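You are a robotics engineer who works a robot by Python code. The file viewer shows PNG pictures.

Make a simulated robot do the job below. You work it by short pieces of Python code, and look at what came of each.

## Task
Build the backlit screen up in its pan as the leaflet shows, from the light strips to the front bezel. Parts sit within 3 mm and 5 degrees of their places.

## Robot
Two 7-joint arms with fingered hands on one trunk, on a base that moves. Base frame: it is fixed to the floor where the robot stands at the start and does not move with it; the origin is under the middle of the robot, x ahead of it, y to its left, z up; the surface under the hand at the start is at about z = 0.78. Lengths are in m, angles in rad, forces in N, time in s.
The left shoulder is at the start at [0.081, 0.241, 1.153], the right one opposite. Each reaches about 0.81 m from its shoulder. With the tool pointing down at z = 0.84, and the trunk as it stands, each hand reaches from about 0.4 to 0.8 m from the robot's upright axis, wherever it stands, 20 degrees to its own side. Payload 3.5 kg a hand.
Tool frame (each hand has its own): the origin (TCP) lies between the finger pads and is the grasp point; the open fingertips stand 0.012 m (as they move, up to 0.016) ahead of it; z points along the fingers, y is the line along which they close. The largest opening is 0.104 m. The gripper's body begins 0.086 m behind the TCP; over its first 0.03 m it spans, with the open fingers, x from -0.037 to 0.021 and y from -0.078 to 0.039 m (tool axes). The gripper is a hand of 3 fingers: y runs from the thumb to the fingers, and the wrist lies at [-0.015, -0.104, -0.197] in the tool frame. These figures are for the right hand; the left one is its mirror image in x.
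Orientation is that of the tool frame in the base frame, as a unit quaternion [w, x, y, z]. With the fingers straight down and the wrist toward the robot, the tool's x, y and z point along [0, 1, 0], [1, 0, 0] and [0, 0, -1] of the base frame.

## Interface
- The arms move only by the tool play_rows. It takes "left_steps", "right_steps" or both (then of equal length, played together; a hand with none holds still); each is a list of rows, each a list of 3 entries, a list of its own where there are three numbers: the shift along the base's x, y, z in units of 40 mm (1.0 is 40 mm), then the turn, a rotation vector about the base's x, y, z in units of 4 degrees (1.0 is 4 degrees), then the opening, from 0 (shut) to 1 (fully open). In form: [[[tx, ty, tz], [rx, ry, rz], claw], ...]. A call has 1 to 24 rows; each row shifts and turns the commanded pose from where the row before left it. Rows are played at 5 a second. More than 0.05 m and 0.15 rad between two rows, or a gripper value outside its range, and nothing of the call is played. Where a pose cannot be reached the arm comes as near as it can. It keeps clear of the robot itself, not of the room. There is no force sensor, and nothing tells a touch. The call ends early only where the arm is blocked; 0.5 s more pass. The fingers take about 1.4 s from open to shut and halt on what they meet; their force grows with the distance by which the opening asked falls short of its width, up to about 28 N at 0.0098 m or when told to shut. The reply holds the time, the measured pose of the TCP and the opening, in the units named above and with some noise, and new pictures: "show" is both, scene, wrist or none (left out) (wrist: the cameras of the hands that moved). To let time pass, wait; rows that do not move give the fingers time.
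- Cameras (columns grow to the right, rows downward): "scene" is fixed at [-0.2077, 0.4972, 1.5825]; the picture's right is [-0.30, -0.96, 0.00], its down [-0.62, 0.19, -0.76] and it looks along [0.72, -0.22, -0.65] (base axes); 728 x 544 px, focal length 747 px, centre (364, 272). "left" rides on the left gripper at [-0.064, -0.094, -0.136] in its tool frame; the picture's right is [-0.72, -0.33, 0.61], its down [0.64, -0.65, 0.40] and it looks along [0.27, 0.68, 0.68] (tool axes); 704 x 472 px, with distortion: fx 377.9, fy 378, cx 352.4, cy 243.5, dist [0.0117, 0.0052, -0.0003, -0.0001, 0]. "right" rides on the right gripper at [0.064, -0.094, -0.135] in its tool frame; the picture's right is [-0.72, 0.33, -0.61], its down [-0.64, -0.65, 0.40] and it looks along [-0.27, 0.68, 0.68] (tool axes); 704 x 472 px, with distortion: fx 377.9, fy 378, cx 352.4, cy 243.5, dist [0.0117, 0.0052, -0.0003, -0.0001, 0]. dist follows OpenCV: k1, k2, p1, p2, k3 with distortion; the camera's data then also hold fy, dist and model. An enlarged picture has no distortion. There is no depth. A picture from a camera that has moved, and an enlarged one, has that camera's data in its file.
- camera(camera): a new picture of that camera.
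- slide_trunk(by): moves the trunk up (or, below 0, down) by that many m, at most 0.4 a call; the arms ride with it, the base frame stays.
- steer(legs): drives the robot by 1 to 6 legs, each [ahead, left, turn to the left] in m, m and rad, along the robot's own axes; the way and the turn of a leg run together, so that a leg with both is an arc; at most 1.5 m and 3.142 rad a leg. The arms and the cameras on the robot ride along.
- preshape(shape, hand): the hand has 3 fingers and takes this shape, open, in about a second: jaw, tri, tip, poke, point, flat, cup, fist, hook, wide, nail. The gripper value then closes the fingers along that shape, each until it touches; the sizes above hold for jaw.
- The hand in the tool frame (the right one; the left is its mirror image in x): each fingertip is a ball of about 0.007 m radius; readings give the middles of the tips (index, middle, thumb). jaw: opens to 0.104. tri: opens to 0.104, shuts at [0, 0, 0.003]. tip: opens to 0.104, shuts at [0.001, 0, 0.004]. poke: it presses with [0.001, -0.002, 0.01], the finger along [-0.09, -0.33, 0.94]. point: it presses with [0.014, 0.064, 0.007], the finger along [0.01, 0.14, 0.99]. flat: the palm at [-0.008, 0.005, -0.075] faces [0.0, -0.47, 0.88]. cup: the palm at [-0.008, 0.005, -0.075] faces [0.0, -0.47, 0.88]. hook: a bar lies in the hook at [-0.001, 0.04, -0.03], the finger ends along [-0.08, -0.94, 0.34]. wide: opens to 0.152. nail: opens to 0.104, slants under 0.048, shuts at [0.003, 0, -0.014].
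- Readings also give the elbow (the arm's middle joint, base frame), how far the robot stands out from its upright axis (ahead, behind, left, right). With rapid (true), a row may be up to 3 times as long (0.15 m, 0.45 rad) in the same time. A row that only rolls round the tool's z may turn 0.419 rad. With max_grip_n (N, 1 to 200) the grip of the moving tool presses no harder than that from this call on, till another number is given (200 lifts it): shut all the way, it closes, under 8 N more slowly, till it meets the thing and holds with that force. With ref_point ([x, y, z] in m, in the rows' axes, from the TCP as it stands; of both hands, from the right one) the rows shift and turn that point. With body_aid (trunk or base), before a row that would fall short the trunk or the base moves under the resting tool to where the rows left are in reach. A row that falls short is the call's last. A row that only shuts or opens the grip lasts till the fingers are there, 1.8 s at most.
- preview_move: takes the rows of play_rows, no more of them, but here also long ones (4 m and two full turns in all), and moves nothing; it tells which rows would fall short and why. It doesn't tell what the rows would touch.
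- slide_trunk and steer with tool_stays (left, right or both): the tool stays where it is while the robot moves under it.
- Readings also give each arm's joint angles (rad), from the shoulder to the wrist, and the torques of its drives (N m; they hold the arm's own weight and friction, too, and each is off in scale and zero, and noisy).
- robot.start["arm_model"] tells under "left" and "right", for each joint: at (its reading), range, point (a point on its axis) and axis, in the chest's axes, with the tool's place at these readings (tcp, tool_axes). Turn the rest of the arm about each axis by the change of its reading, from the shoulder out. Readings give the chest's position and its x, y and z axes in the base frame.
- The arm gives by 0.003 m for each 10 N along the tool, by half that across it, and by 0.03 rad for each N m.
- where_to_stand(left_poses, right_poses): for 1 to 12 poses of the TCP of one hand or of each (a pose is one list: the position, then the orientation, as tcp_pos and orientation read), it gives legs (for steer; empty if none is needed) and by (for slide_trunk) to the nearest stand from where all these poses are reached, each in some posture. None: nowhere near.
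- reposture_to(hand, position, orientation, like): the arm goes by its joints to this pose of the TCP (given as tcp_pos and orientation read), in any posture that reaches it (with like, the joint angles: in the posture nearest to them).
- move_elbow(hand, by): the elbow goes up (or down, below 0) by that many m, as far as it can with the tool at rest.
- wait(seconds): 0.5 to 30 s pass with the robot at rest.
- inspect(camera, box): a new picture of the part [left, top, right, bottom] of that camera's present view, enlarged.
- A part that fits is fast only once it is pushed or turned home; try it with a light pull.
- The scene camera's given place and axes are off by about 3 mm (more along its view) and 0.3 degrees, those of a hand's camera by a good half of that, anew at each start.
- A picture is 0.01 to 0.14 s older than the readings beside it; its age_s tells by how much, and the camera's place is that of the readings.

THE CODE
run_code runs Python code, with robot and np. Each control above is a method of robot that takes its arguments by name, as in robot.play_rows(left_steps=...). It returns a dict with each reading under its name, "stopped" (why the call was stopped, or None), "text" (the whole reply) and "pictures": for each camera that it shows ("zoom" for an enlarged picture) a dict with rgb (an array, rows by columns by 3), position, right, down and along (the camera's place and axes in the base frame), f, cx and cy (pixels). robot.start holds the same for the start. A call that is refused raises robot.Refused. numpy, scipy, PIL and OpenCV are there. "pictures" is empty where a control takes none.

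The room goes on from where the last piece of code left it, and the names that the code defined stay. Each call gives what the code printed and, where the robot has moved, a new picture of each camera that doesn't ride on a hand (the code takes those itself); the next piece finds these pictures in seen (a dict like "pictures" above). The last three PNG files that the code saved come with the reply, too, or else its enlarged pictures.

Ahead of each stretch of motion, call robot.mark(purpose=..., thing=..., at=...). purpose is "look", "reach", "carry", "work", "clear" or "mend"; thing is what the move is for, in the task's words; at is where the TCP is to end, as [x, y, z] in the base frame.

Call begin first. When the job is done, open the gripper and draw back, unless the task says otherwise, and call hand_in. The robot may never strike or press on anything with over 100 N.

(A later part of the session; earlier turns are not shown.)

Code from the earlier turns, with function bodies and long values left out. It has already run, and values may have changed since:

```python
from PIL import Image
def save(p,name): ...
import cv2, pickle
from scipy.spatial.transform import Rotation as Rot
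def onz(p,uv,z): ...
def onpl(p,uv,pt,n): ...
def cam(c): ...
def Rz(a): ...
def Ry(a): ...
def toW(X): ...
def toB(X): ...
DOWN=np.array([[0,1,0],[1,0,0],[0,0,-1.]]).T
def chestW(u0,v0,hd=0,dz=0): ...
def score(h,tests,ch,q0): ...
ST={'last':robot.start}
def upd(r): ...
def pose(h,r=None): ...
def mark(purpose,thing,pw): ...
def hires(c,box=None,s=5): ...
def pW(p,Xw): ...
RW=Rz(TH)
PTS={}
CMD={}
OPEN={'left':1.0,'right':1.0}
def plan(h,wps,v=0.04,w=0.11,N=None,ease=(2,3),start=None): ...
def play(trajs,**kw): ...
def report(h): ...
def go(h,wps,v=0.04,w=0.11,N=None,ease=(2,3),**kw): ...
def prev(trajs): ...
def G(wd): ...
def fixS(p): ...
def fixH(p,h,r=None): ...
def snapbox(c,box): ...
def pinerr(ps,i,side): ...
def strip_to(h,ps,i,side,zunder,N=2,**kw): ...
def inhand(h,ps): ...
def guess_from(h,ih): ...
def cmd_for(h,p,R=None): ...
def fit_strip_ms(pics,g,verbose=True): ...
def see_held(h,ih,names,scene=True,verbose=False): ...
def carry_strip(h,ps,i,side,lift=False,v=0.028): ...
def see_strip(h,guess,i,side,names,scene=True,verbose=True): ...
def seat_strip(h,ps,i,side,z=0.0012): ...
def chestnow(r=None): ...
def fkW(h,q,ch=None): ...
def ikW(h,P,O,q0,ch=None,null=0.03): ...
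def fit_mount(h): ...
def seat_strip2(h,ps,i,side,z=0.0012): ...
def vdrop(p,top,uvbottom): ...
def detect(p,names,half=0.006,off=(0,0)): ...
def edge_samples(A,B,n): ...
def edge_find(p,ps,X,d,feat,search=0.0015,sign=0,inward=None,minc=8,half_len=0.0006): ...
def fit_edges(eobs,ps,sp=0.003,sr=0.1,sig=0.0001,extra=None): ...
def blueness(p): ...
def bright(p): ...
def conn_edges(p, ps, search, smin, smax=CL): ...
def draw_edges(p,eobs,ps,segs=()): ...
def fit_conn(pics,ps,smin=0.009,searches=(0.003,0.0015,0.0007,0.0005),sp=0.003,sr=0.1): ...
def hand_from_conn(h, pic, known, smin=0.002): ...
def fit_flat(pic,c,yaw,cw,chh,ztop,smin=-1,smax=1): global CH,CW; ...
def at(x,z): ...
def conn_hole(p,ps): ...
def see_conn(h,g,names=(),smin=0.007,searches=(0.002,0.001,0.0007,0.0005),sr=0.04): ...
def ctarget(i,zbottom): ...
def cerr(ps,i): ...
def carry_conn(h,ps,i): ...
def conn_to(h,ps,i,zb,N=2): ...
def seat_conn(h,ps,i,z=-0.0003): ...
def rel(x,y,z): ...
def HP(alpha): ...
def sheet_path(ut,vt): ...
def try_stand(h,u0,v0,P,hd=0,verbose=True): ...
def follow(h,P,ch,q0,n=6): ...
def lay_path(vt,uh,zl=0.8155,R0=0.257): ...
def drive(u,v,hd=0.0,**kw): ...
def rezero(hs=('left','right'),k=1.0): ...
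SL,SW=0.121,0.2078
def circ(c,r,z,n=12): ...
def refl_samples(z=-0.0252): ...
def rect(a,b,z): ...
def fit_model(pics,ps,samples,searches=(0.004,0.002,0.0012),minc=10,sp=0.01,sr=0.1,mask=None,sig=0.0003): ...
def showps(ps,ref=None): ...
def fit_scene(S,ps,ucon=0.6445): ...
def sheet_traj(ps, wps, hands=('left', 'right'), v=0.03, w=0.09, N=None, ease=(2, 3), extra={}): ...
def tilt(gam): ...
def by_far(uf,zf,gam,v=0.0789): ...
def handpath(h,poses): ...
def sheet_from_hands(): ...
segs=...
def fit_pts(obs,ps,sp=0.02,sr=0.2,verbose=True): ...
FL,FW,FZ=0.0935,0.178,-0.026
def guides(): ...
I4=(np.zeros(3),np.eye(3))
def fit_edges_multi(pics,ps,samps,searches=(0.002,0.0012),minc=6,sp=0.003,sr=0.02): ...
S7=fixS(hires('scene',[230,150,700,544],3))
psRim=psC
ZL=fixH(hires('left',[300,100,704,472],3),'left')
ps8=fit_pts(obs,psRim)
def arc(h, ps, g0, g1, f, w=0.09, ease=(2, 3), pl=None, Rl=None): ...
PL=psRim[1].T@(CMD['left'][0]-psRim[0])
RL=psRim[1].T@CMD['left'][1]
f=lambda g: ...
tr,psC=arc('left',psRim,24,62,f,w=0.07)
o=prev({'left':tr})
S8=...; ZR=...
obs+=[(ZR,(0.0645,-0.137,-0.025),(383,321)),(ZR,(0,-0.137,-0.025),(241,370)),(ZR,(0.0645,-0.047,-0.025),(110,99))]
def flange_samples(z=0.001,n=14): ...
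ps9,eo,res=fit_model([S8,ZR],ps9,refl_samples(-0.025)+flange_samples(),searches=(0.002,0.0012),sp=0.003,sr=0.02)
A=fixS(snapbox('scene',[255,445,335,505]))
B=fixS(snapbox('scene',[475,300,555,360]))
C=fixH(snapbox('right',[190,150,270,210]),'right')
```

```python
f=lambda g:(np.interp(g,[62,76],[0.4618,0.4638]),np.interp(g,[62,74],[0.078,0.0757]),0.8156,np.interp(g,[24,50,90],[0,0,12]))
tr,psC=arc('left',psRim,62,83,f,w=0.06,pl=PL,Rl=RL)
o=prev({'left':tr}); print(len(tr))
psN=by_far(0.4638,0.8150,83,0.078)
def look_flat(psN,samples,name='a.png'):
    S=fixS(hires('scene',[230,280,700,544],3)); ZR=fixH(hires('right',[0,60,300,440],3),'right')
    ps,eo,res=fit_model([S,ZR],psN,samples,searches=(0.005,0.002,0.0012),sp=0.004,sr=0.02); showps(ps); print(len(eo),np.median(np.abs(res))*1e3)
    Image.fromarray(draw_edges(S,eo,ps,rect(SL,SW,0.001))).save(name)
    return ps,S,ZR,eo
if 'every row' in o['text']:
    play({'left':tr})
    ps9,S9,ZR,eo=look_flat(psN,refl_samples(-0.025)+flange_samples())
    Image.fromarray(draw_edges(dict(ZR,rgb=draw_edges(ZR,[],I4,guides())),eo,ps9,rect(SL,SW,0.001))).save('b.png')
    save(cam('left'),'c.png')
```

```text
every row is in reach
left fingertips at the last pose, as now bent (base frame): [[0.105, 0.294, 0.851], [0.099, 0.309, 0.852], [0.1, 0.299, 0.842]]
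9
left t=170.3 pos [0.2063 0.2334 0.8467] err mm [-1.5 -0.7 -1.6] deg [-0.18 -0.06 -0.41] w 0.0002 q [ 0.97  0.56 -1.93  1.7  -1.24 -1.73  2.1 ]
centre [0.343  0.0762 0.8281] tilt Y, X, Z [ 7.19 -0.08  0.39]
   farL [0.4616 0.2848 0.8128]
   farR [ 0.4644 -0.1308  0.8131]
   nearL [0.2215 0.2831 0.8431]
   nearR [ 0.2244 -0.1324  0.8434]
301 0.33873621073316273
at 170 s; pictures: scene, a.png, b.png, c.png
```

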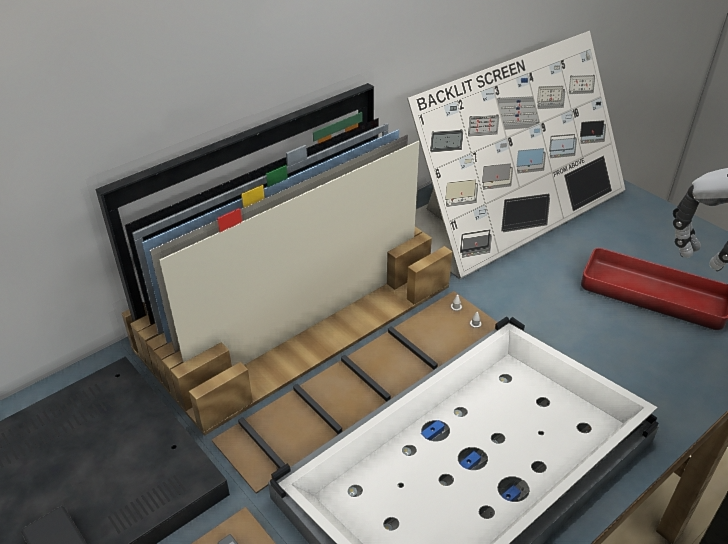

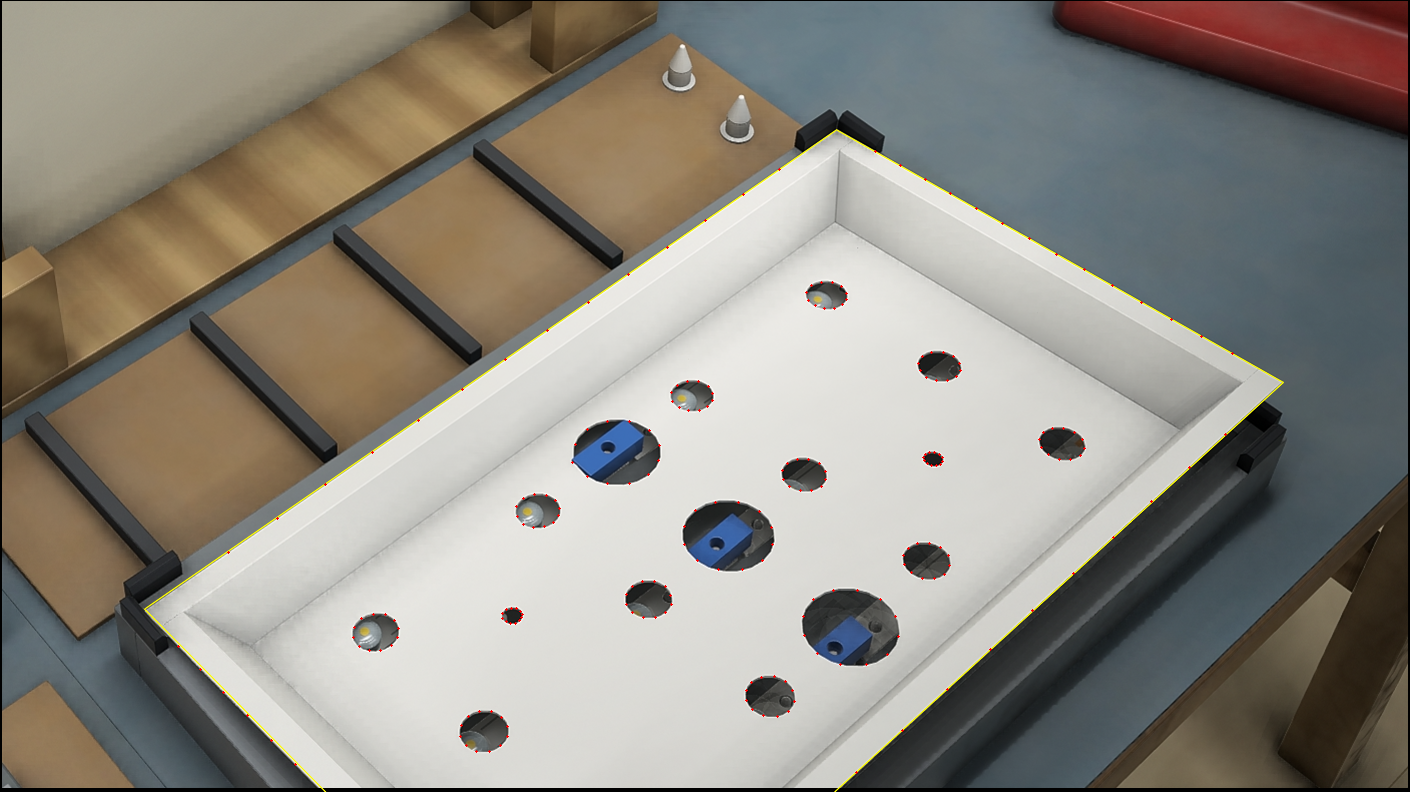

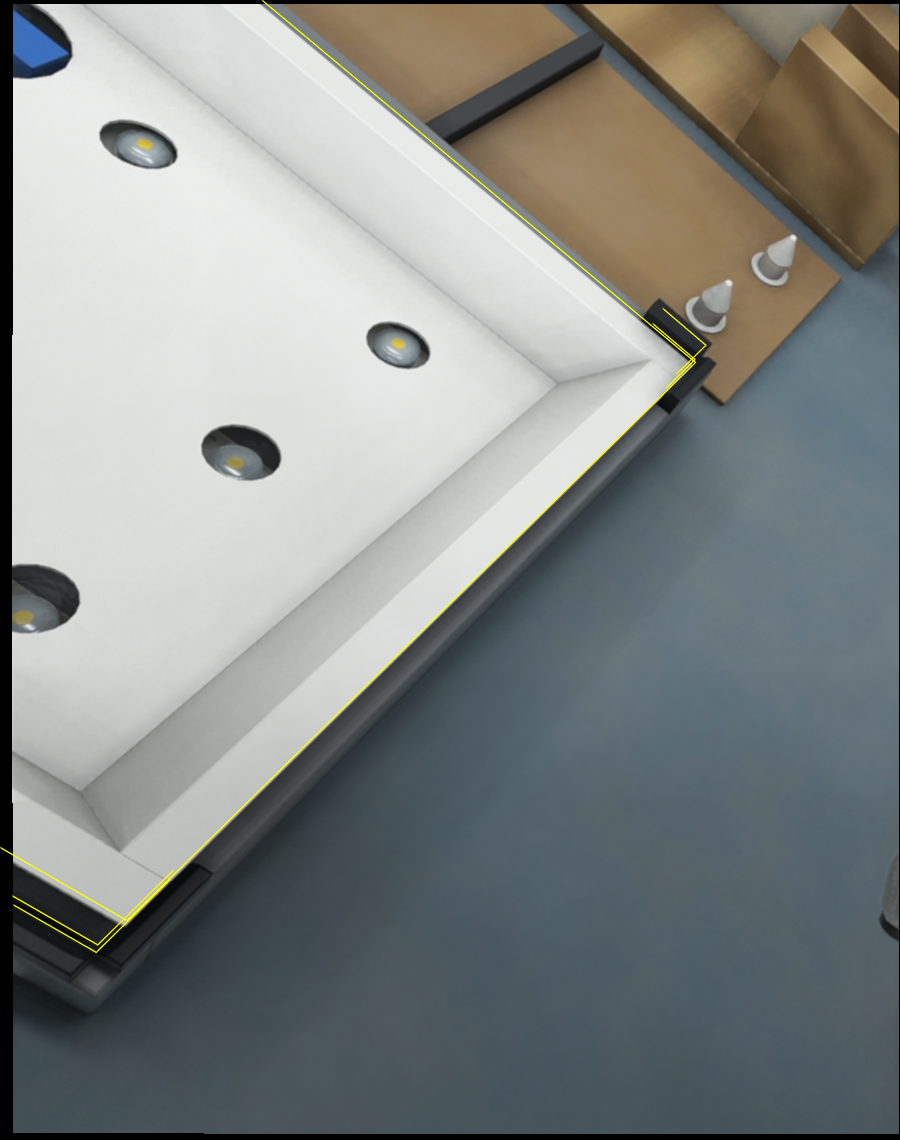

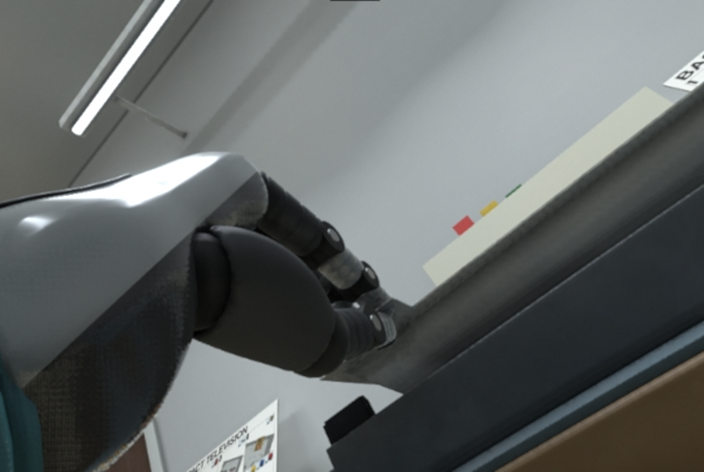

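```python
tp=np.array([0.3587,-0.0649,1.0611]); R=HP(25.8)
sil=[(1018,316),(1035,313),(1060,313),(1090,307),(1130,303),(1160,290),(1190,265),(1215,235),(1260,255),(1300,265)]
TS=[]
for uv in sil:
    X=toW(onpl(S7,uv,toB(tp),toB([0,1,0]))); l=R.T@(X-tp); TS.append(l); print(uv,np.round(l,4))
X=toW(onpl(S7,(1045,297),toB(tp+[0,0.009,0]),toB([0,1,0]))); print('joint',np.round(R.T@(X-tp),4))
for al in (70,74,78):
    print(al,[tuple(np.round((np.array([0.2055,0,0.8165])+HP(al)@l)[[0,2]],3).tolist()) for l in TS])
print('hand pitch now',np.degrees(Rot.from_matrix(CMD['left'][1]@DOWN.T).as_rotvec()))
```

```text
(1018, 316) [-0.     -0.0109  0.0112]
(1035, 313) [-0.     -0.0144  0.0033]
(1060, 313) [ 0.     -0.0208 -0.0067]
(1090, 307) [-0.     -0.0266 -0.0204]
(1130, 303) [-0.     -0.0351 -0.0367]
(1160, 290) [ 0.     -0.0387 -0.0515]
(1190, 265) [-0.     -0.0391 -0.0695]
(1215, 235) [-0.     -0.0371 -0.0866]
(1260, 255) [-0.     -0.0519 -0.0954]
(1300, 265) [-0.     -0.0628 -0.1052]
joint [ 0.009  -0.0139 -0.0154]
70 [(0.212, 0.802), (0.204, 0.802), (0.192, 0.799), (0.177, 0.798), (0.159, 0.796), (0.144, 0.798), (0.127, 0.804), (0.111, 0.811), (0.098, 0.8), (0.085, 0.794)]
74 [(0.213, 0.803), (0.205, 0.802), (0.193, 0.798), (0.179, 0.797), (0.161, 0.793), (0.145, 0.794), (0.128, 0.798), (0.112, 0.805), (0.099, 0.793), (0.087, 0.785)]
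78 [(0.214, 0.804), (0.206, 0.802), (0.195, 0.798), (0.18, 0.795), (0.162, 0.79), (0.147, 0.789), (0.129, 0.793), (0.113, 0.798), (0.101, 0.786), (0.09, 0.777)]
hand pitch now [ -0.0074 -75.2712  -0.113 ]
at 170 s; pictures: none, as the robot has not moved
```

```python
f=lambda g:(np.interp(g,[83,85.5],[0.4638,0.4650]),np.interp(g,[83,85.5],[0.0757,0.0775]),0.8156,np.interp(g,[83,90],[9.9,14]))
tr,psC=arc('left',psRim,83,87.3,f,w=0.022,pl=PL,Rl=RL,ease=(1,1))
play({'left':tr})
ps9,S9,ZR,eo=look_flat(by_far(0.4635,0.8135,87.3,0.0775),refl_samples(-0.025)+flange_samples())
B=fixS(snapbox('scene',[610,385,690,445])); C=fixH(snapbox('right',[0,320,100,400]),'right')
save(B,'b.png'); save(C,'c.png')
```

```text
left t=171.9 pos [0.2071 0.236  0.8285] err mm [-0.2  0.1 -0.5] deg [-0.07  0.01 -0.04] w 0.0002 q [ 0.93  0.53 -1.93  1.58 -1.28 -1.74  2.17]
centre [0.3429 0.0772 0.8205] tilt Y, X, Z [1.88 0.54 0.03]
   farL [0.4638 0.2851 0.8185]
   farR [ 0.4639 -0.1305  0.8146]
   nearL [0.2219 0.285  0.8264]
   nearR [ 0.222  -0.1306  0.8225]
299 0.2994113913400522
at 172 s; pictures: scene, a.png, b.png, c.png
```

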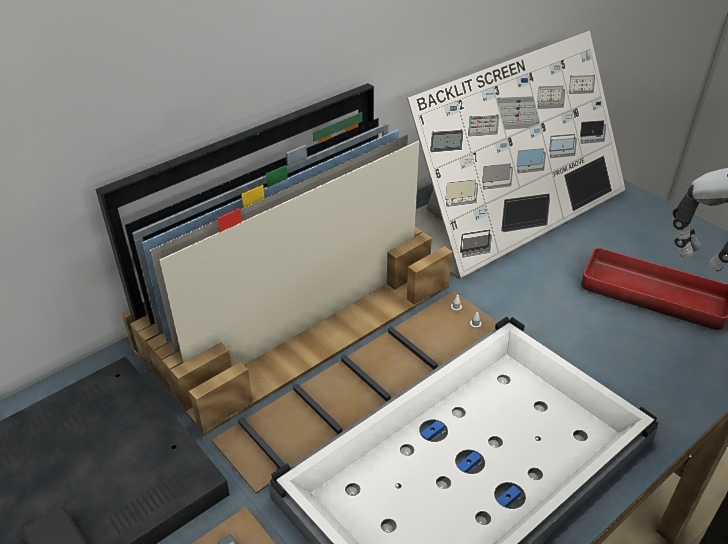

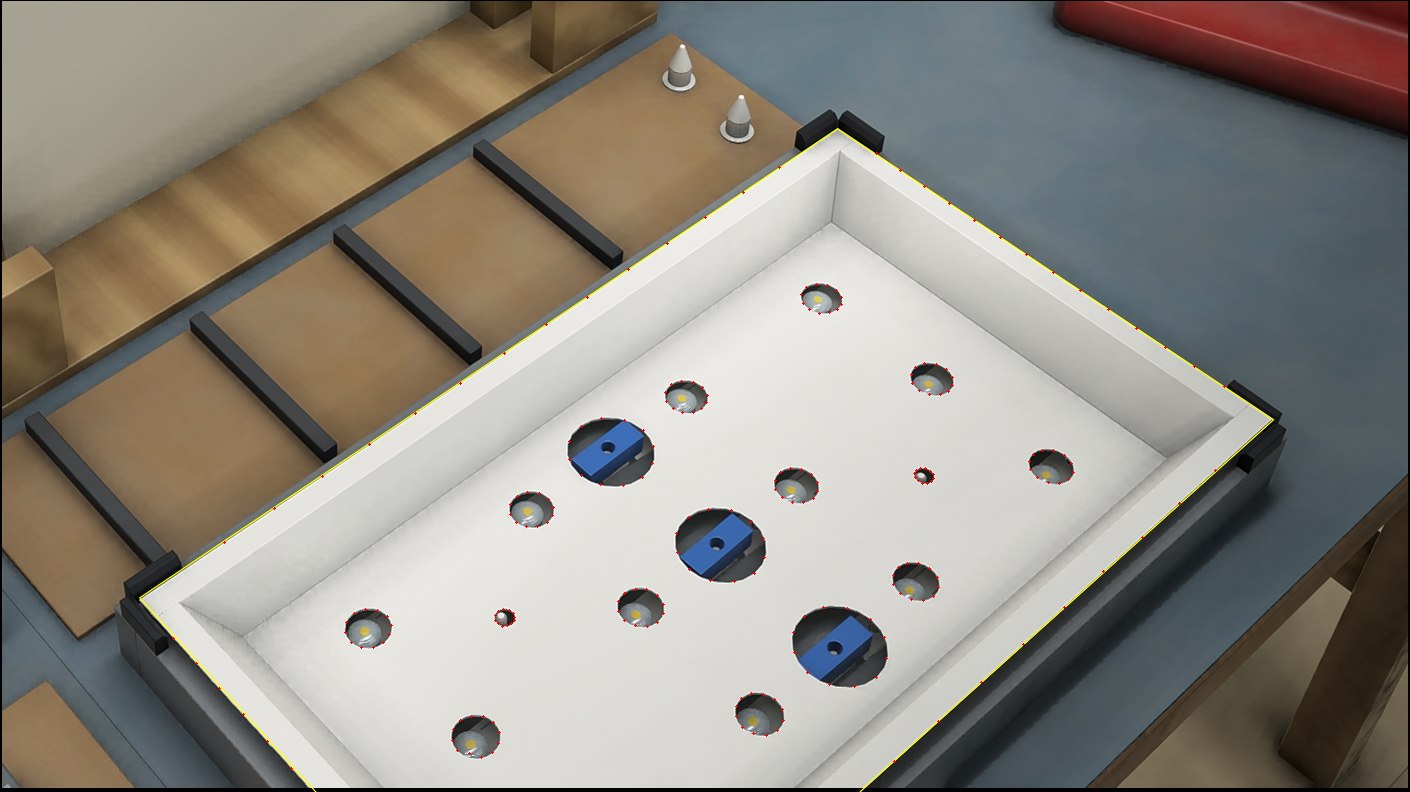

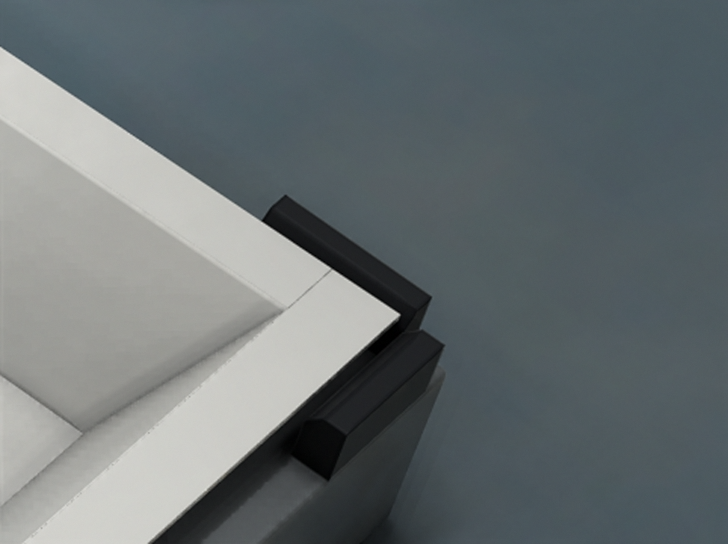

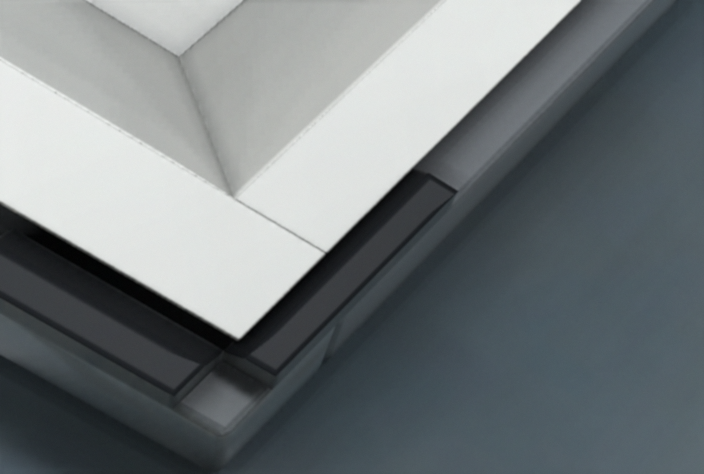

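```python
ims=[]
for k in ('k0','k1'):
    c=pW(fixS(cam('scene')),PTS[k]); Z=fixS(snapbox('scene',[c[0]-20,c[1]-15,c[0]+20,c[1]+15])); I=np.array(Z['rgb']).copy()
    for X in (PTS[k],): 
        uv=pW(Z,X); cv2.drawMarker(I,(int(uv[0]),int(uv[1])),(0,255,0),cv2.MARKER_CROSS,11,1)
    ims.append(I)
    s=1 if k=='k0' else -1
    print(k,PTS[k],'hole',ps9[0]+ps9[1]@np.array([s*0.0322,s*0.092,-0.025]))
Image.fromarray(np.hstack(ims)).save('a.png')
A=fixS(snapbox('scene',[255,445,335,505])); save(A,'b.png')
print(ST['last']['left_joint torques'],ST['last']['left_fingertips'])
```

```text
k0 [0.3757 0.1708 0.7968] hole [0.3742 0.1695 0.7953]
k1 [ 0.3104 -0.013   0.7968] hole [ 0.3099 -0.0145  0.7957]
[8.09, 0.65, 3.68, 1.98, -0.68, -0.35, 0.06] [[-0.0057, 0.0023, 0.0042], [0.011, 0.0053, 0.0038], [-0.0003, -0.0058, 0.0026]]
at 172 s; pictures: a.png, b.png
```

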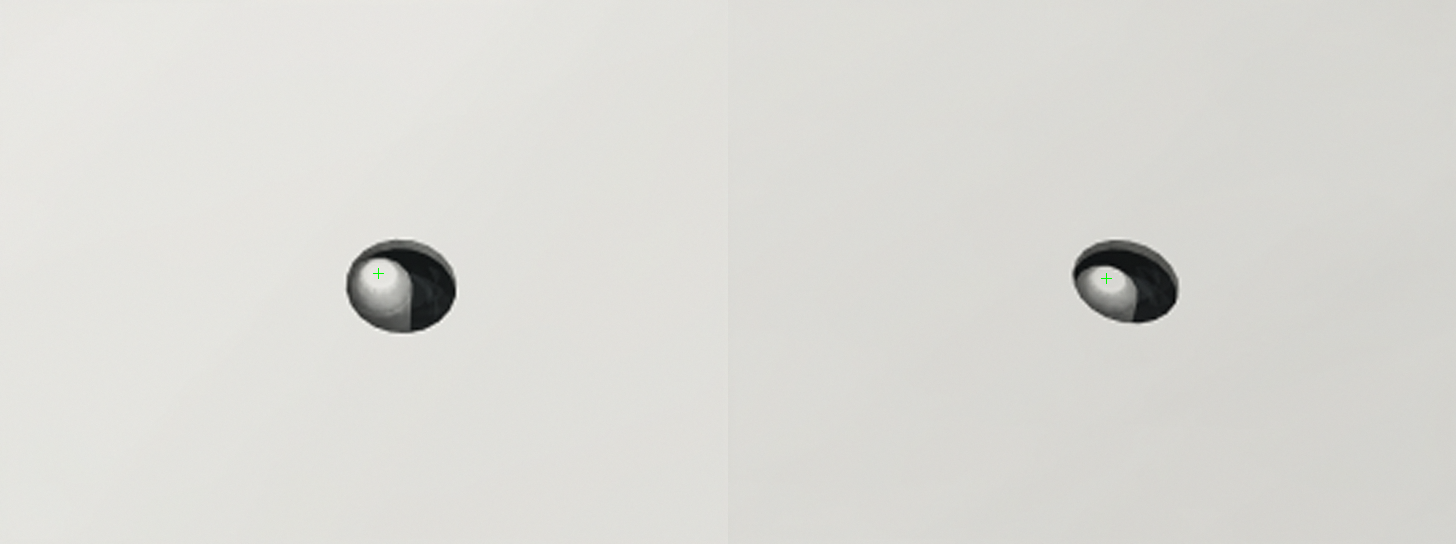

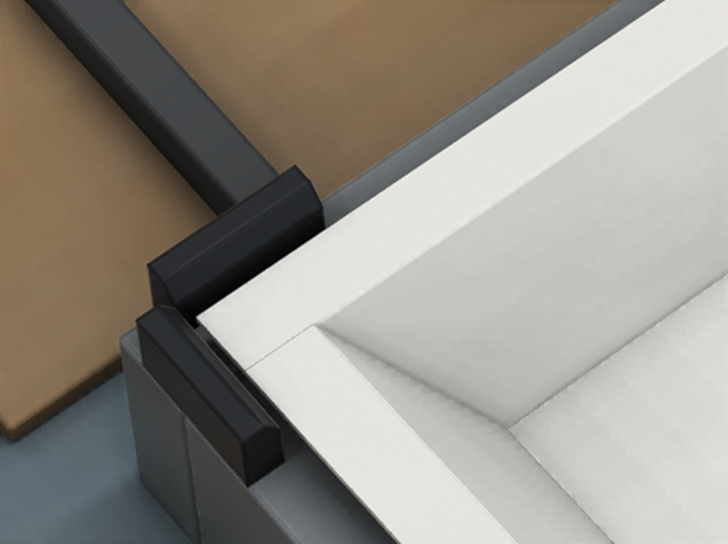

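```python
f=lambda g:(np.interp(g,[87.3,88],[0.4650,0.4653]),np.interp(g,[87.3,88.0],[0.0775,0.0790]),0.8156,np.interp(g,[83,90],[9.9,14]))
tr,psC=arc('left',psRim,87.3,88.8,f,w=0.011,pl=PL,Rl=RL,ease=(1,1))
play({'left':tr})
ps9,S9,ZR,eo=look_flat(by_far(0.4640,0.8145,88.8,0.078),refl_samples(-0.025)+flange_samples())
def pinlook():
    ims=[]
    for k in ('k0','k1'):
        c=pW(fixS(cam('scene')),PTS[k]); Z=fixS(snapbox('scene',[c[0]-20,c[1]-15,c[0]+20,c[1]+15])); ims.append(np.array(Z['rgb'])[120:440,200:560])
    ims.append(np.array(snapbox('scene',[255,445,335,505])['rgb'])[120:440,60:420]); ims.append(np.array(snapbox('scene',[610,385,690,445])['rgb'])[180:500,160:520])
    Image.fromarray(np.hstack(ims)).save('b.png')
pinlook()
```

```text
left t=173.0 pos [0.2067 0.2386 0.8233] err mm [-0.7  1.2  1. ] deg [-0.08 -0.26 -0.13] w 0.0002 q [ 0.9   0.52 -1.9   1.54 -1.31 -1.73  2.19]
centre [0.3425 0.0792 0.8167] tilt Y, X, Z [ 1.69 -0.   -0.19]
   farL [0.4642 0.2866 0.8131]
   farR [ 0.4628 -0.129   0.8131]
   nearL [0.2223 0.2874 0.8202]
   nearR [ 0.2209 -0.1282  0.8203]
297 0.3242687458300163
at 173 s; pictures: scene, a.png, b.png
```

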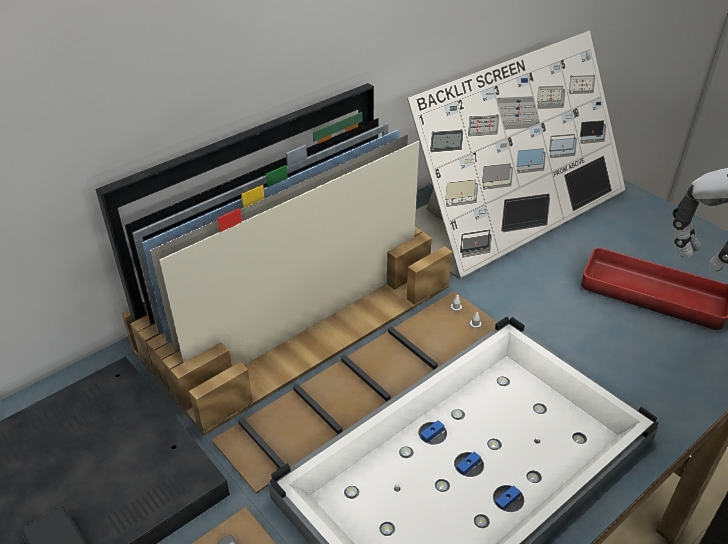

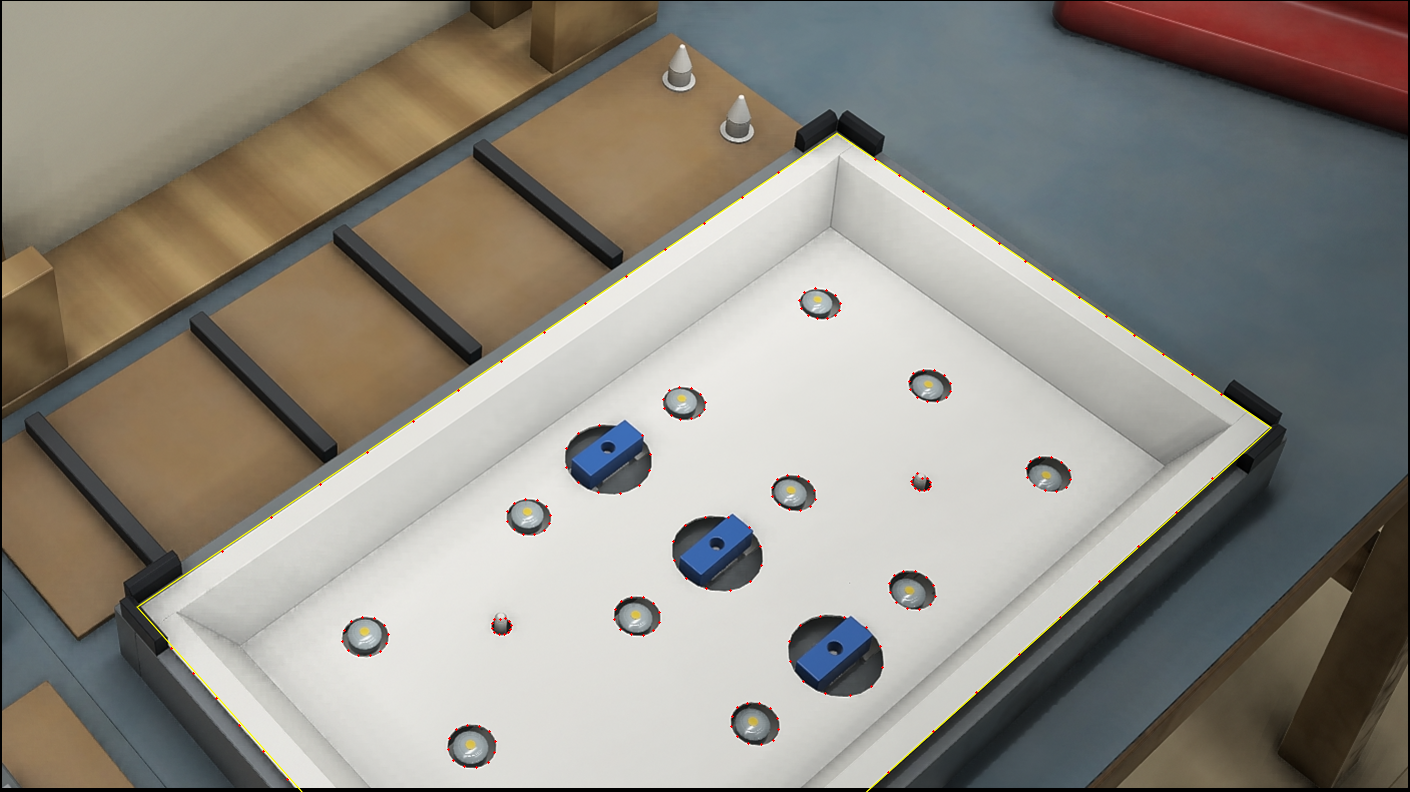

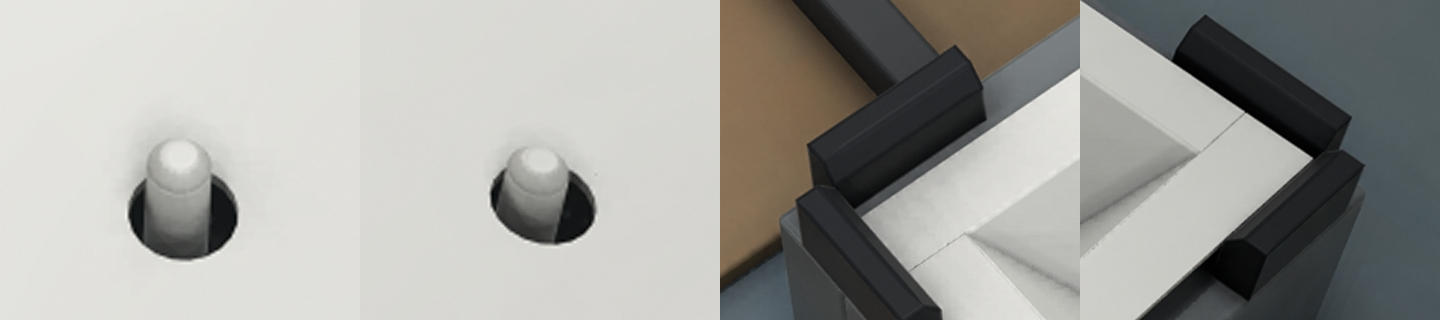

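```python
p,R=CMD['left']
go('left',[(p+[0.0005,-0.0004,-0.0068],Ry(np.radians(-0.5))@R,0.0)],v=0.003,ease=(1,1))
ps9,S9,ZR,eo=look_flat(by_far(0.4640,0.8135,90,0.079),refl_samples(-0.025)+flange_samples())
pinlook(); print(ST['last']['left_fingertips'],ST['last']['left_joint torques'])
save(snapbox('left',[290,290,470,460]),'c.png')
```

```text
left t=174.0 pos [0.2068 0.2383 0.8153] err mm [-1.1  1.3 -0.2] deg [-0.31  0.   -0.15] w 0.0002 q [ 0.88  0.5  -1.89  1.5  -1.32 -1.73  2.21]
centre [0.3426 0.0788 0.8135] tilt Y, X, Z [ 0.19 -0.01 -0.2 ]
   farL [0.4643 0.2862 0.8131]
   farR [ 0.4629 -0.1294  0.8132]
   nearL [0.2223 0.2871 0.8139]
   nearR [ 0.2209 -0.1285  0.814 ]
292 0.3200342812045725
[[-0.0057, 0.0023, 0.0042], [0.011, 0.0053, 0.0038], [-0.0003, -0.0058, 0.0026]] [7.32, 0.61, 3.09, 2.1, -0.42, -0.15, 0.0]
at 174 s; pictures: scene, a.png, b.png, c.png
```

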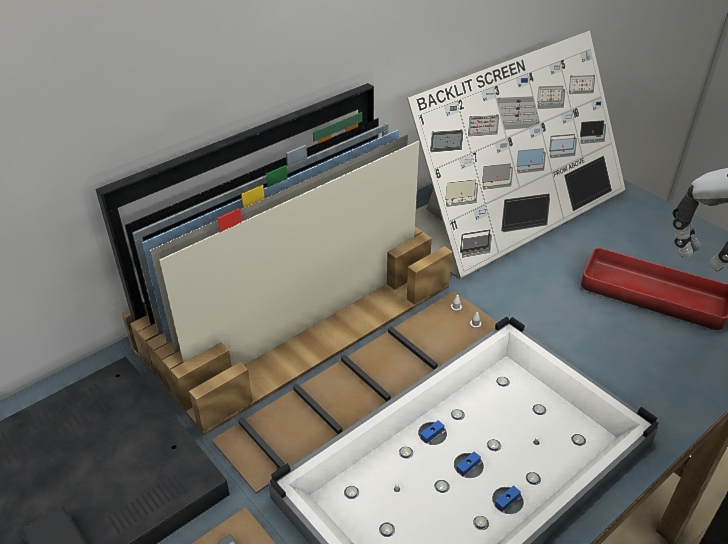

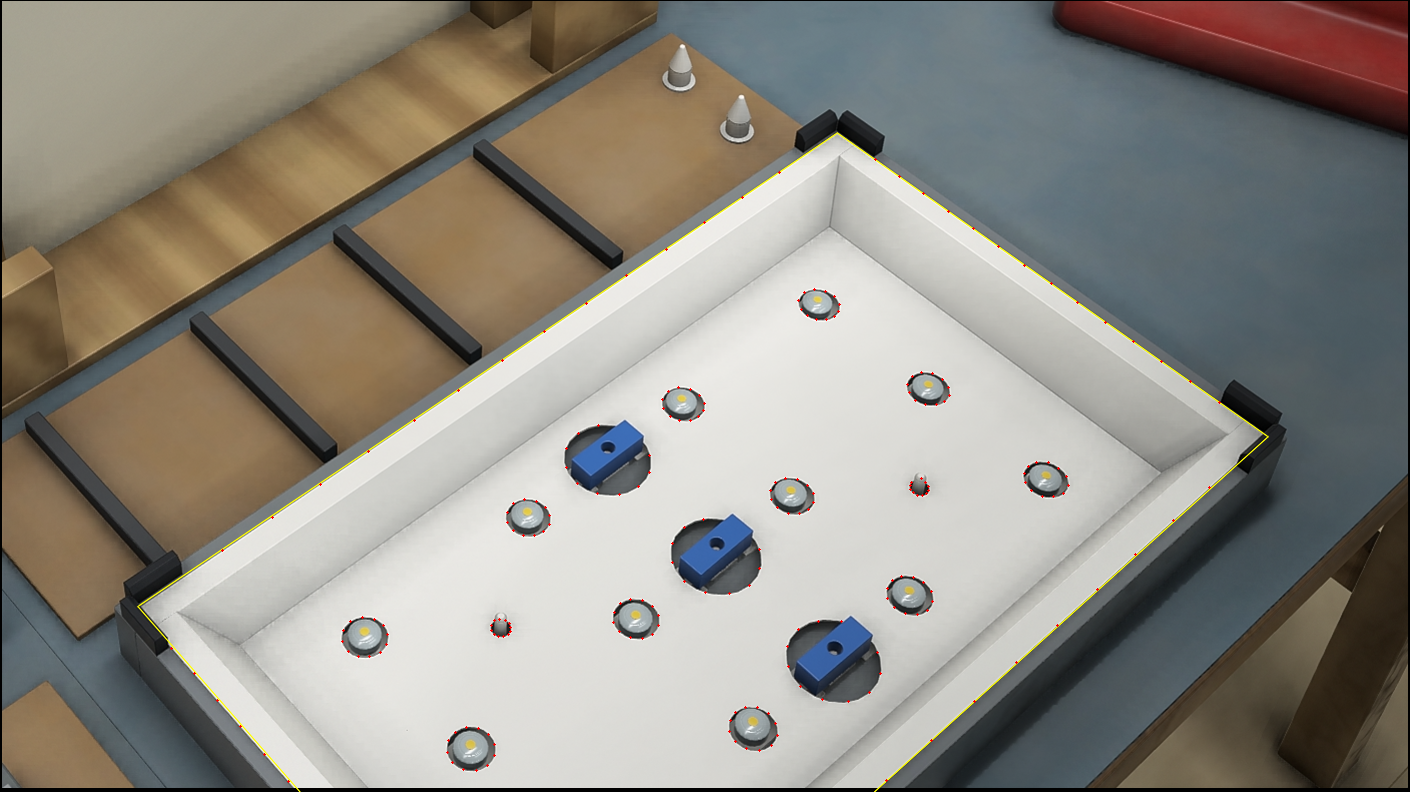

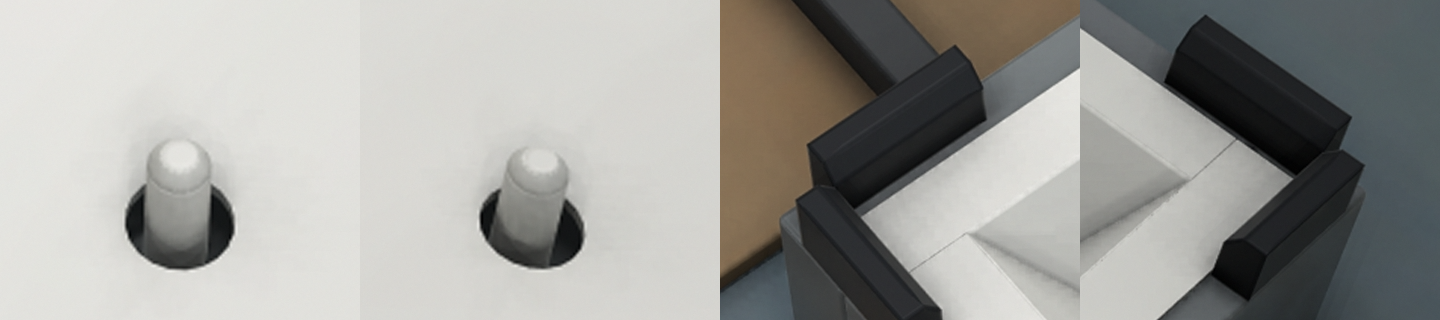

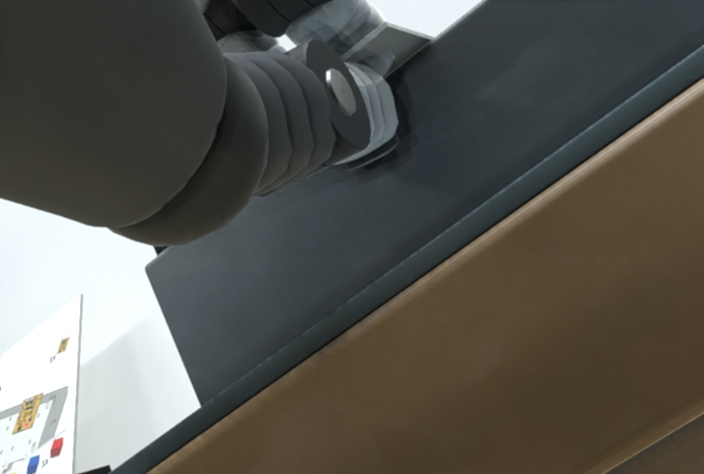

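```python
p,R=CMD['left']; parkL=np.array([0.25,0.36,1.09])
mark('clear','reflector',parkL)
play({'left':[(p,R,G(0.013))]})
tr=plan('left',[(p+[-0.035,0,0.004],R,G(0.018),0.012),([0.165,0.27,0.90],HP(55),G(0.02),0.04),(parkL,DOWN,G(0.02))],v=0.04,w=0.12)
o=prev({'left':tr}); print(len(tr))
if 'every row' in o['text']: play({'left':tr})
ps9,S9,ZR,eo=look_flat(by_far(0.4640,0.8135,90,0.079),refl_samples(-0.025)+flange_samples())
YW=lambda a:Rz(np.radians(a))@DOWN
qF=np.array([1.92,1.08,-1.6,1.79,1.24,-1.2,-0.6])
for u0,v0 in ((-0.04,0.095),(-0.06,0.095)):
    tests=[('near',[0.5141,-0.1172,0.797],YW(90)),('far',[0.5586,-0.1207,0.797],YW(90)),('k0',[0.3757,0.1708,0.80],YW(90)),('k0',[0.3757,0.1708,0.80],YW(60)),('k1',[0.3104,-0.013,0.80],YW(90)),('k1',[0.3104,-0.013,0.86],YW(90)),('k1',[0.3104,-0.013,0.80],YW(60)),('dif',[0.669,-0.03,1.04],DOWN),('dif',[0.669,-0.03,1.115],DOWN)]
    Q,s=score('right',[(n,np.array(P),O) for n,P,O in tests],chestW(u0,v0),qF)
    for t,q,m in zip(tests,Q,s): print(u0,t[0],np.round(q,2),round(m,2))
```

```text
left t=175.1 pos [0.2063 0.2369 0.8152] err mm [-1.6 -0.1 -0.3] deg [-0.08  0.24 -0.13] w 0.0131 q [ 0.88  0.51 -1.89  1.5  -1.31 -1.73  2.21]
every row is in reach
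left fingertips at the last pose, as now bent (base frame): [[0.103, 0.43, 1.086], [0.096, 0.447, 1.086], [0.075, 0.425, 1.087]]
15
left t=178.8 pos [0.2472 0.3596 1.0914] err mm [-2.8 -0.4  1.4] deg [-0.1  -0.06  0.2 ] w 0.0199 q [ 1.81  0.95 -1.22  1.85  1.22 -1.54  0.86]
centre [0.3423 0.0787 0.814 ] tilt Y, X, Z [ 0.31  0.2  -0.18]
   farL [0.464  0.2861 0.8141]
   farR [ 0.4627 -0.1295  0.8126]
   nearL [0.222  0.2868 0.8154]
   nearR [ 0.2207 -0.1288  0.8139]
162 0.28698063578455524
-0.04 near [ 1.32  0.69 -1.38  1.16  1.94 -1.14 -1.32] 0.87
-0.04 far [ 1.36  0.5  -1.31  0.76  1.95 -1.27 -1.49] 0.73
-0.04 k0 [ 1.33  0.28 -1.59  1.65  1.31 -0.85 -0.24] 0.68
-0.04 k0 [ 1.29  0.29 -1.61  1.84  0.74 -0.98  0.64] 0.67
-0.04 k1 [ 1.28  0.93 -1.62  2.16  1.35 -0.78 -0.41] 0.35
-0.04 k1 [ 1.42  0.97 -1.57  2.26  1.46 -0.86 -0.35] 0.25
-0.04 k1 [ 1.19  0.97 -1.62  2.35  0.69 -0.85  0.51] 0.17
-0.04 dif [ 1.85  0.28 -1.46  0.99  1.16 -1.25  0.74] 0.68
-0.04 dif [ 1.99  0.21 -1.45  0.82  1.26 -1.33  0.62] 0.61
-0.06 near [ 1.34  0.61 -1.35  1.    1.95 -1.19 -1.38] 0.82
-0.06 far [ 1.4   0.34 -1.28  0.43  1.94 -1.35 -1.64] 0.4
-0.06 k0 [ 1.34  0.26 -1.57  1.56  1.38 -0.85 -0.33] 0.66
-0.06 k0 [ 1.3   0.28 -1.59  1.77  0.8  -0.94  0.57] 0.68
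-0.06 k1 [ 1.3   0.9  -1.6   2.09  1.42 -0.78 -0.48] 0.42
-0.06 k1 [ 1.43  0.94 -1.56  2.18  1.52 -0.87 -0.41] 0.33
-0.06 k1 [ 1.22  0.95 -1.61  2.28  0.76 -0.82  0.45] 0.23
-0.06 dif [ 1.85  0.19 -1.44  0.79  1.17 -1.22  0.63] 0.6
-0.06 dif [ 1.99  0.09 -1.42  0.55  1.27 -1.29  0.48] 0.49
at 179 s; pictures: scene, a.png
```

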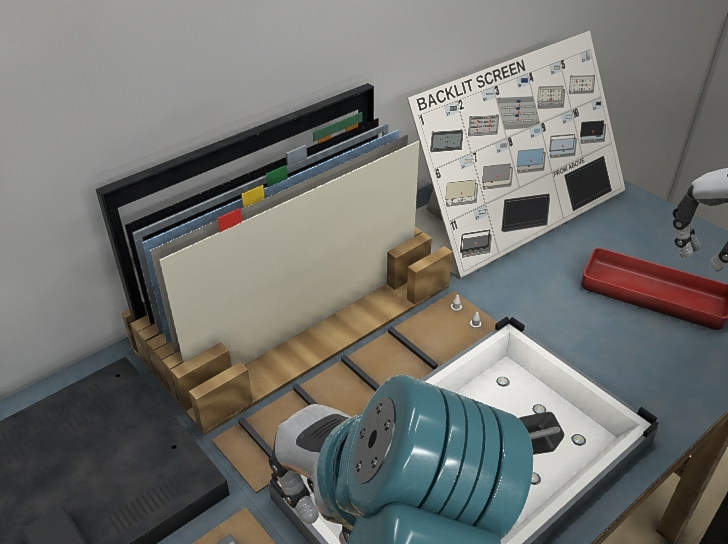

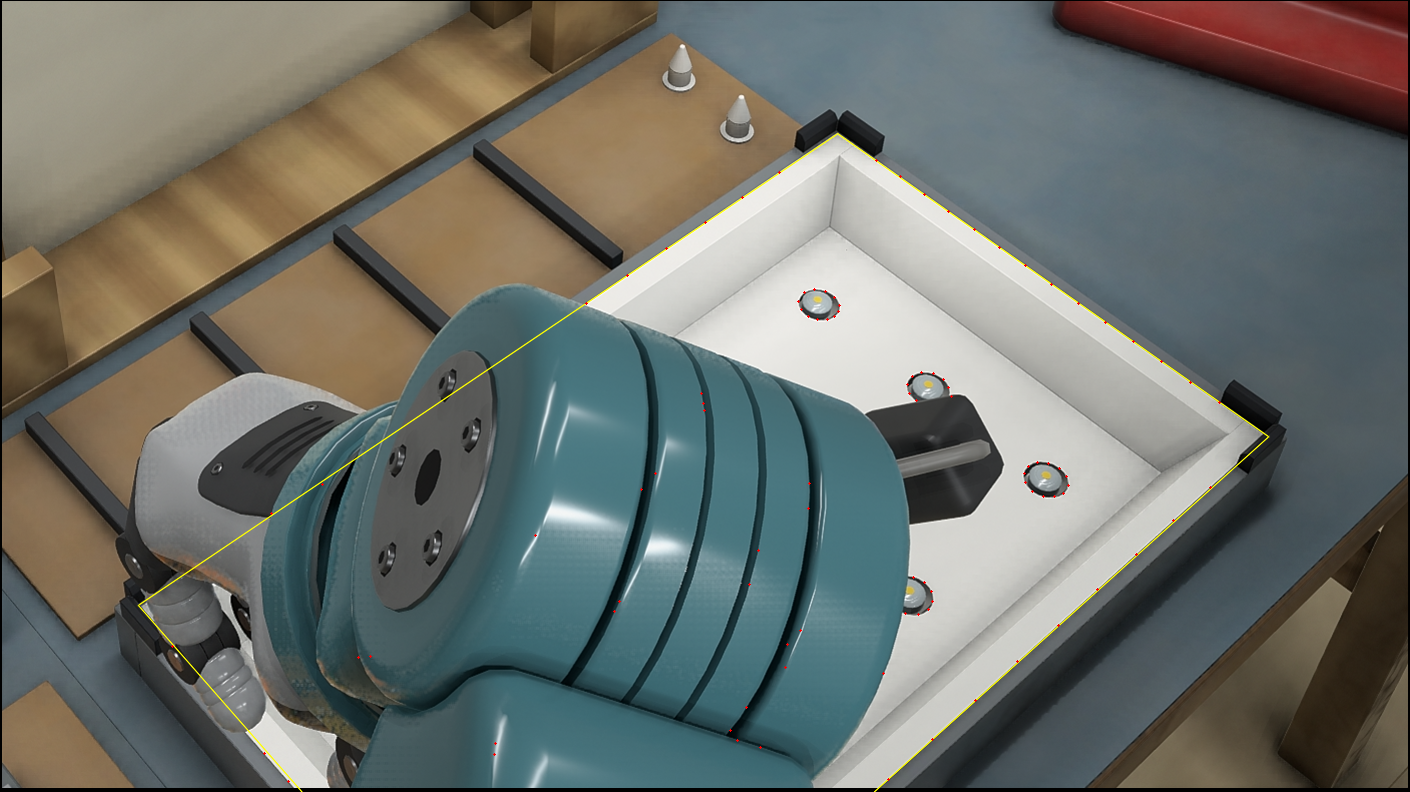

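```python
q0=np.array(ST['last']['right_joint angles']); ch=chestnow()
for tgt in ([0.225,-0.135,0.98],[0.24,-0.17,1.0]):
    q1,e,mg=ikW('right',np.array(tgt),YW(90),[1.7,1.0,-1.5,1.7,1.8,-1.1,-0.9],ch); print(tgt,np.round(q1,2),e,mg)
    Qs=q0+np.linspace(0,1,11)[:,None]*(q1-q0); P,O,pts=fkW('right',Qs,ch)
    for p,o,pt in zip(P,O,pts): print(np.round(p,3),'cam',np.round(p+o@[0.064,-0.094,-0.135],3),'wrist',np.round(pt[5],3))
```

```text
[0.225, -0.135, 0.98] [ 1.65  0.88 -1.35  1.43  2.05 -1.37 -1.05] 2.682777939886861e-16 0.6374874585413945
[ 0.271 -0.222  1.018] cam [ 0.178 -0.158  1.154] wrist [ 0.168 -0.238  1.216]
[ 0.264 -0.121  1.044] cam [ 0.184 -0.138  1.201] wrist [ 0.176 -0.238  1.214]
[ 0.268 -0.055  1.114] cam [ 0.204 -0.146  1.251] wrist [ 0.184 -0.238  1.212]
[ 0.295 -0.04   1.197] cam [ 0.234 -0.182  1.282] wrist [ 0.191 -0.238  1.209]
[ 0.343 -0.074  1.257] cam [ 0.267 -0.232  1.28 ] wrist [ 0.199 -0.238  1.206]
[ 0.396 -0.137  1.265] cam [ 0.29  -0.277  1.244] wrist [ 0.206 -0.238  1.202]
[ 0.433 -0.199  1.217] cam [ 0.292 -0.301  1.187] wrist [ 0.213 -0.238  1.198]
[ 0.435 -0.232  1.13 ] cam [ 0.271 -0.298  1.13 ] wrist [ 0.22  -0.238  1.194]
[ 0.394 -0.224  1.041] cam [ 0.234 -0.275  1.095] wrist [ 0.227 -0.239  1.189]
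[ 0.318 -0.184  0.983] cam [ 0.193 -0.247  1.091] wrist [ 0.234 -0.239  1.183]
[ 0.225 -0.135  0.98 ] cam [ 0.161 -0.229  1.115] wrist [ 0.24  -0.239  1.177]
[0.24, -0.17, 1.0] [ 1.7   0.87 -1.36  1.28  2.09 -1.47 -1.15] 1.9376634574107313e-16 0.5376859596864014
[ 0.271 -0.222  1.018] cam [ 0.178 -0.158  1.154] wrist [ 0.168 -0.238  1.216]
[ 0.269 -0.124  1.049] cam [ 0.187 -0.141  1.204] wrist [ 0.178 -0.241  1.216]
[ 0.28  -0.063  1.124] cam [ 0.209 -0.154  1.257] wrist [ 0.188 -0.244  1.216]
[ 0.312 -0.056  1.211] cam [ 0.24  -0.196  1.291] wrist [ 0.197 -0.248  1.216]
[ 0.363 -0.102  1.273] cam [ 0.272 -0.252  1.292] wrist [ 0.206 -0.251  1.215]
[ 0.414 -0.177  1.28 ] cam [ 0.292 -0.303  1.258] wrist [ 0.215 -0.255  1.213]
[ 0.447 -0.248  1.229] cam [ 0.293 -0.331  1.202] wrist [ 0.224 -0.258  1.211]
[ 0.444 -0.284  1.14 ] cam [ 0.274 -0.331  1.147] wrist [ 0.232 -0.262  1.209]
[ 0.401 -0.273  1.05 ] cam [ 0.24  -0.309  1.114] wrist [ 0.24  -0.266  1.206]
[ 0.327 -0.226  0.997] cam [ 0.204 -0.28   1.111] wrist [ 0.248 -0.27   1.202]
[ 0.24 -0.17  1.  ] cam [ 0.176 -0.264  1.135] wrist [ 0.255 -0.274  1.197]
at 179 s; pictures: none, as the robot has not moved
```

```python
def quatB(Rw):
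    q=Rot.from_matrix(RW@Rw).as_quat(); return [float(q[3]),float(q[0]),float(q[1]),float(q[2])]
tgt=np.array([0.235,-0.125,0.96])
q1,e,mg=ikW('right',tgt,YW(90),[1.7,1.0,-1.5,1.7,1.8,-1.1,-0.9],ch); print(np.round(q1,2),e,mg)
mark('reach','cone',[0.5141,-0.1172,0.7975])
try:
    r=upd(robot.reposture_to(hand='right',position=[float(x) for x in toB(tgt)],orientation=quatB(YW(90)),like=[float(x) for x in q1]))
    CMD['right']=(tgt.copy(),YW(90)); report('right'); print(r['text'][:300])
except robot.Refused as e: print('refused',e)
```

```text
[ 1.61  0.83 -1.35  1.38  2.02 -1.34 -1.07] 2.0046560461921599e-16 0.6657107109934679
right t=183.8 pos [ 0.2354 -0.1263  0.9608] err mm [ 0.4 -1.3  0.8] deg [ 0.    0.   -0.22] w 0.0181 q [ 1.58  0.83 -1.3   1.38  1.99 -1.36 -1.05]
time: 183.8
left_tcp_pos: [0.0868, 0.4276, 1.0914]
left_orientation: [0.002, 0.55, 0.835, 0.001]
left_grip_width: 0.0199
left_shape: jaw
left_fingertips: [[-0.0061, 0.0171, 0.0041], [0.0115, 0.0169, 0.0052], [-0.0005, -0.018, 0.0027]]
left_joint angles: [1.843, 0.953, -1.248, 1.855, 1.237, -1.529, 0
at 184 s; pictures: scene
```

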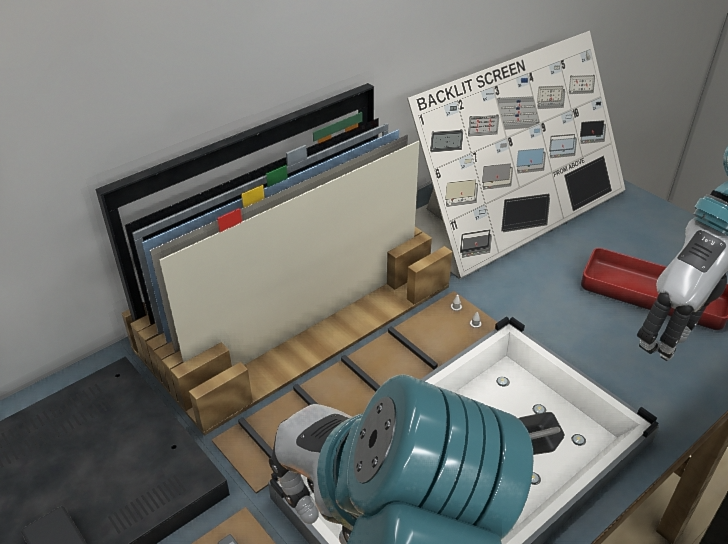

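```python
Sx=fixS(cam('scene'))
BL=toW(onz(Sx,(462,276),0.782)); BR=toW(onz(Sx,(624,190),0.782)); ex=(BR-BL)/np.linalg.norm(BR-BL)
TL=toW(onpl(Sx,(409,97),toB(BL),toB(ex))); TR=toW(onpl(Sx,(590,31),toB(BR),toB(ex))); print(BL,BR,TL,TR)
nL=np.cross(ex,TL-BL); nL/=np.linalg.norm(nL); print(nL)
for P in ([0.574,-0.225,0.995],[0.5586,-0.16,0.89],[0.5586,-0.13,0.82]): print(P,abs((np.array(P)-BL)@nL))
drive(-0.045,0.09,0.0)
rezero(k=0.8)
```

```text
[ 0.6072 -0.184   0.782 ] [ 0.5823 -0.5978  0.782 ] [ 0.7589 -0.1931  1.0415] [ 0.7292 -0.6066  1.0437]
[-0.8613  0.0517  0.5055]
[0.574, -0.225, 0.995] 0.13410822617722323
[0.5586, -0.16, 0.89] 0.09766051471480601
[0.5586, -0.13, 0.82] 0.06382985968698061
base [-0.0499  0.0878  0.0025] t 185.9
left [0.5081 0.356  1.0908] meas-cmd mm [2.3 2.6 0.8] [-0.1  -0.06  0.2 ]
right [ 0.4962 -0.1285  0.9597] meas-cmd mm [ 5.5  3.1 -0.3] [-0.14 -0.09 -0.22]
at 186 s; pictures: scene
```

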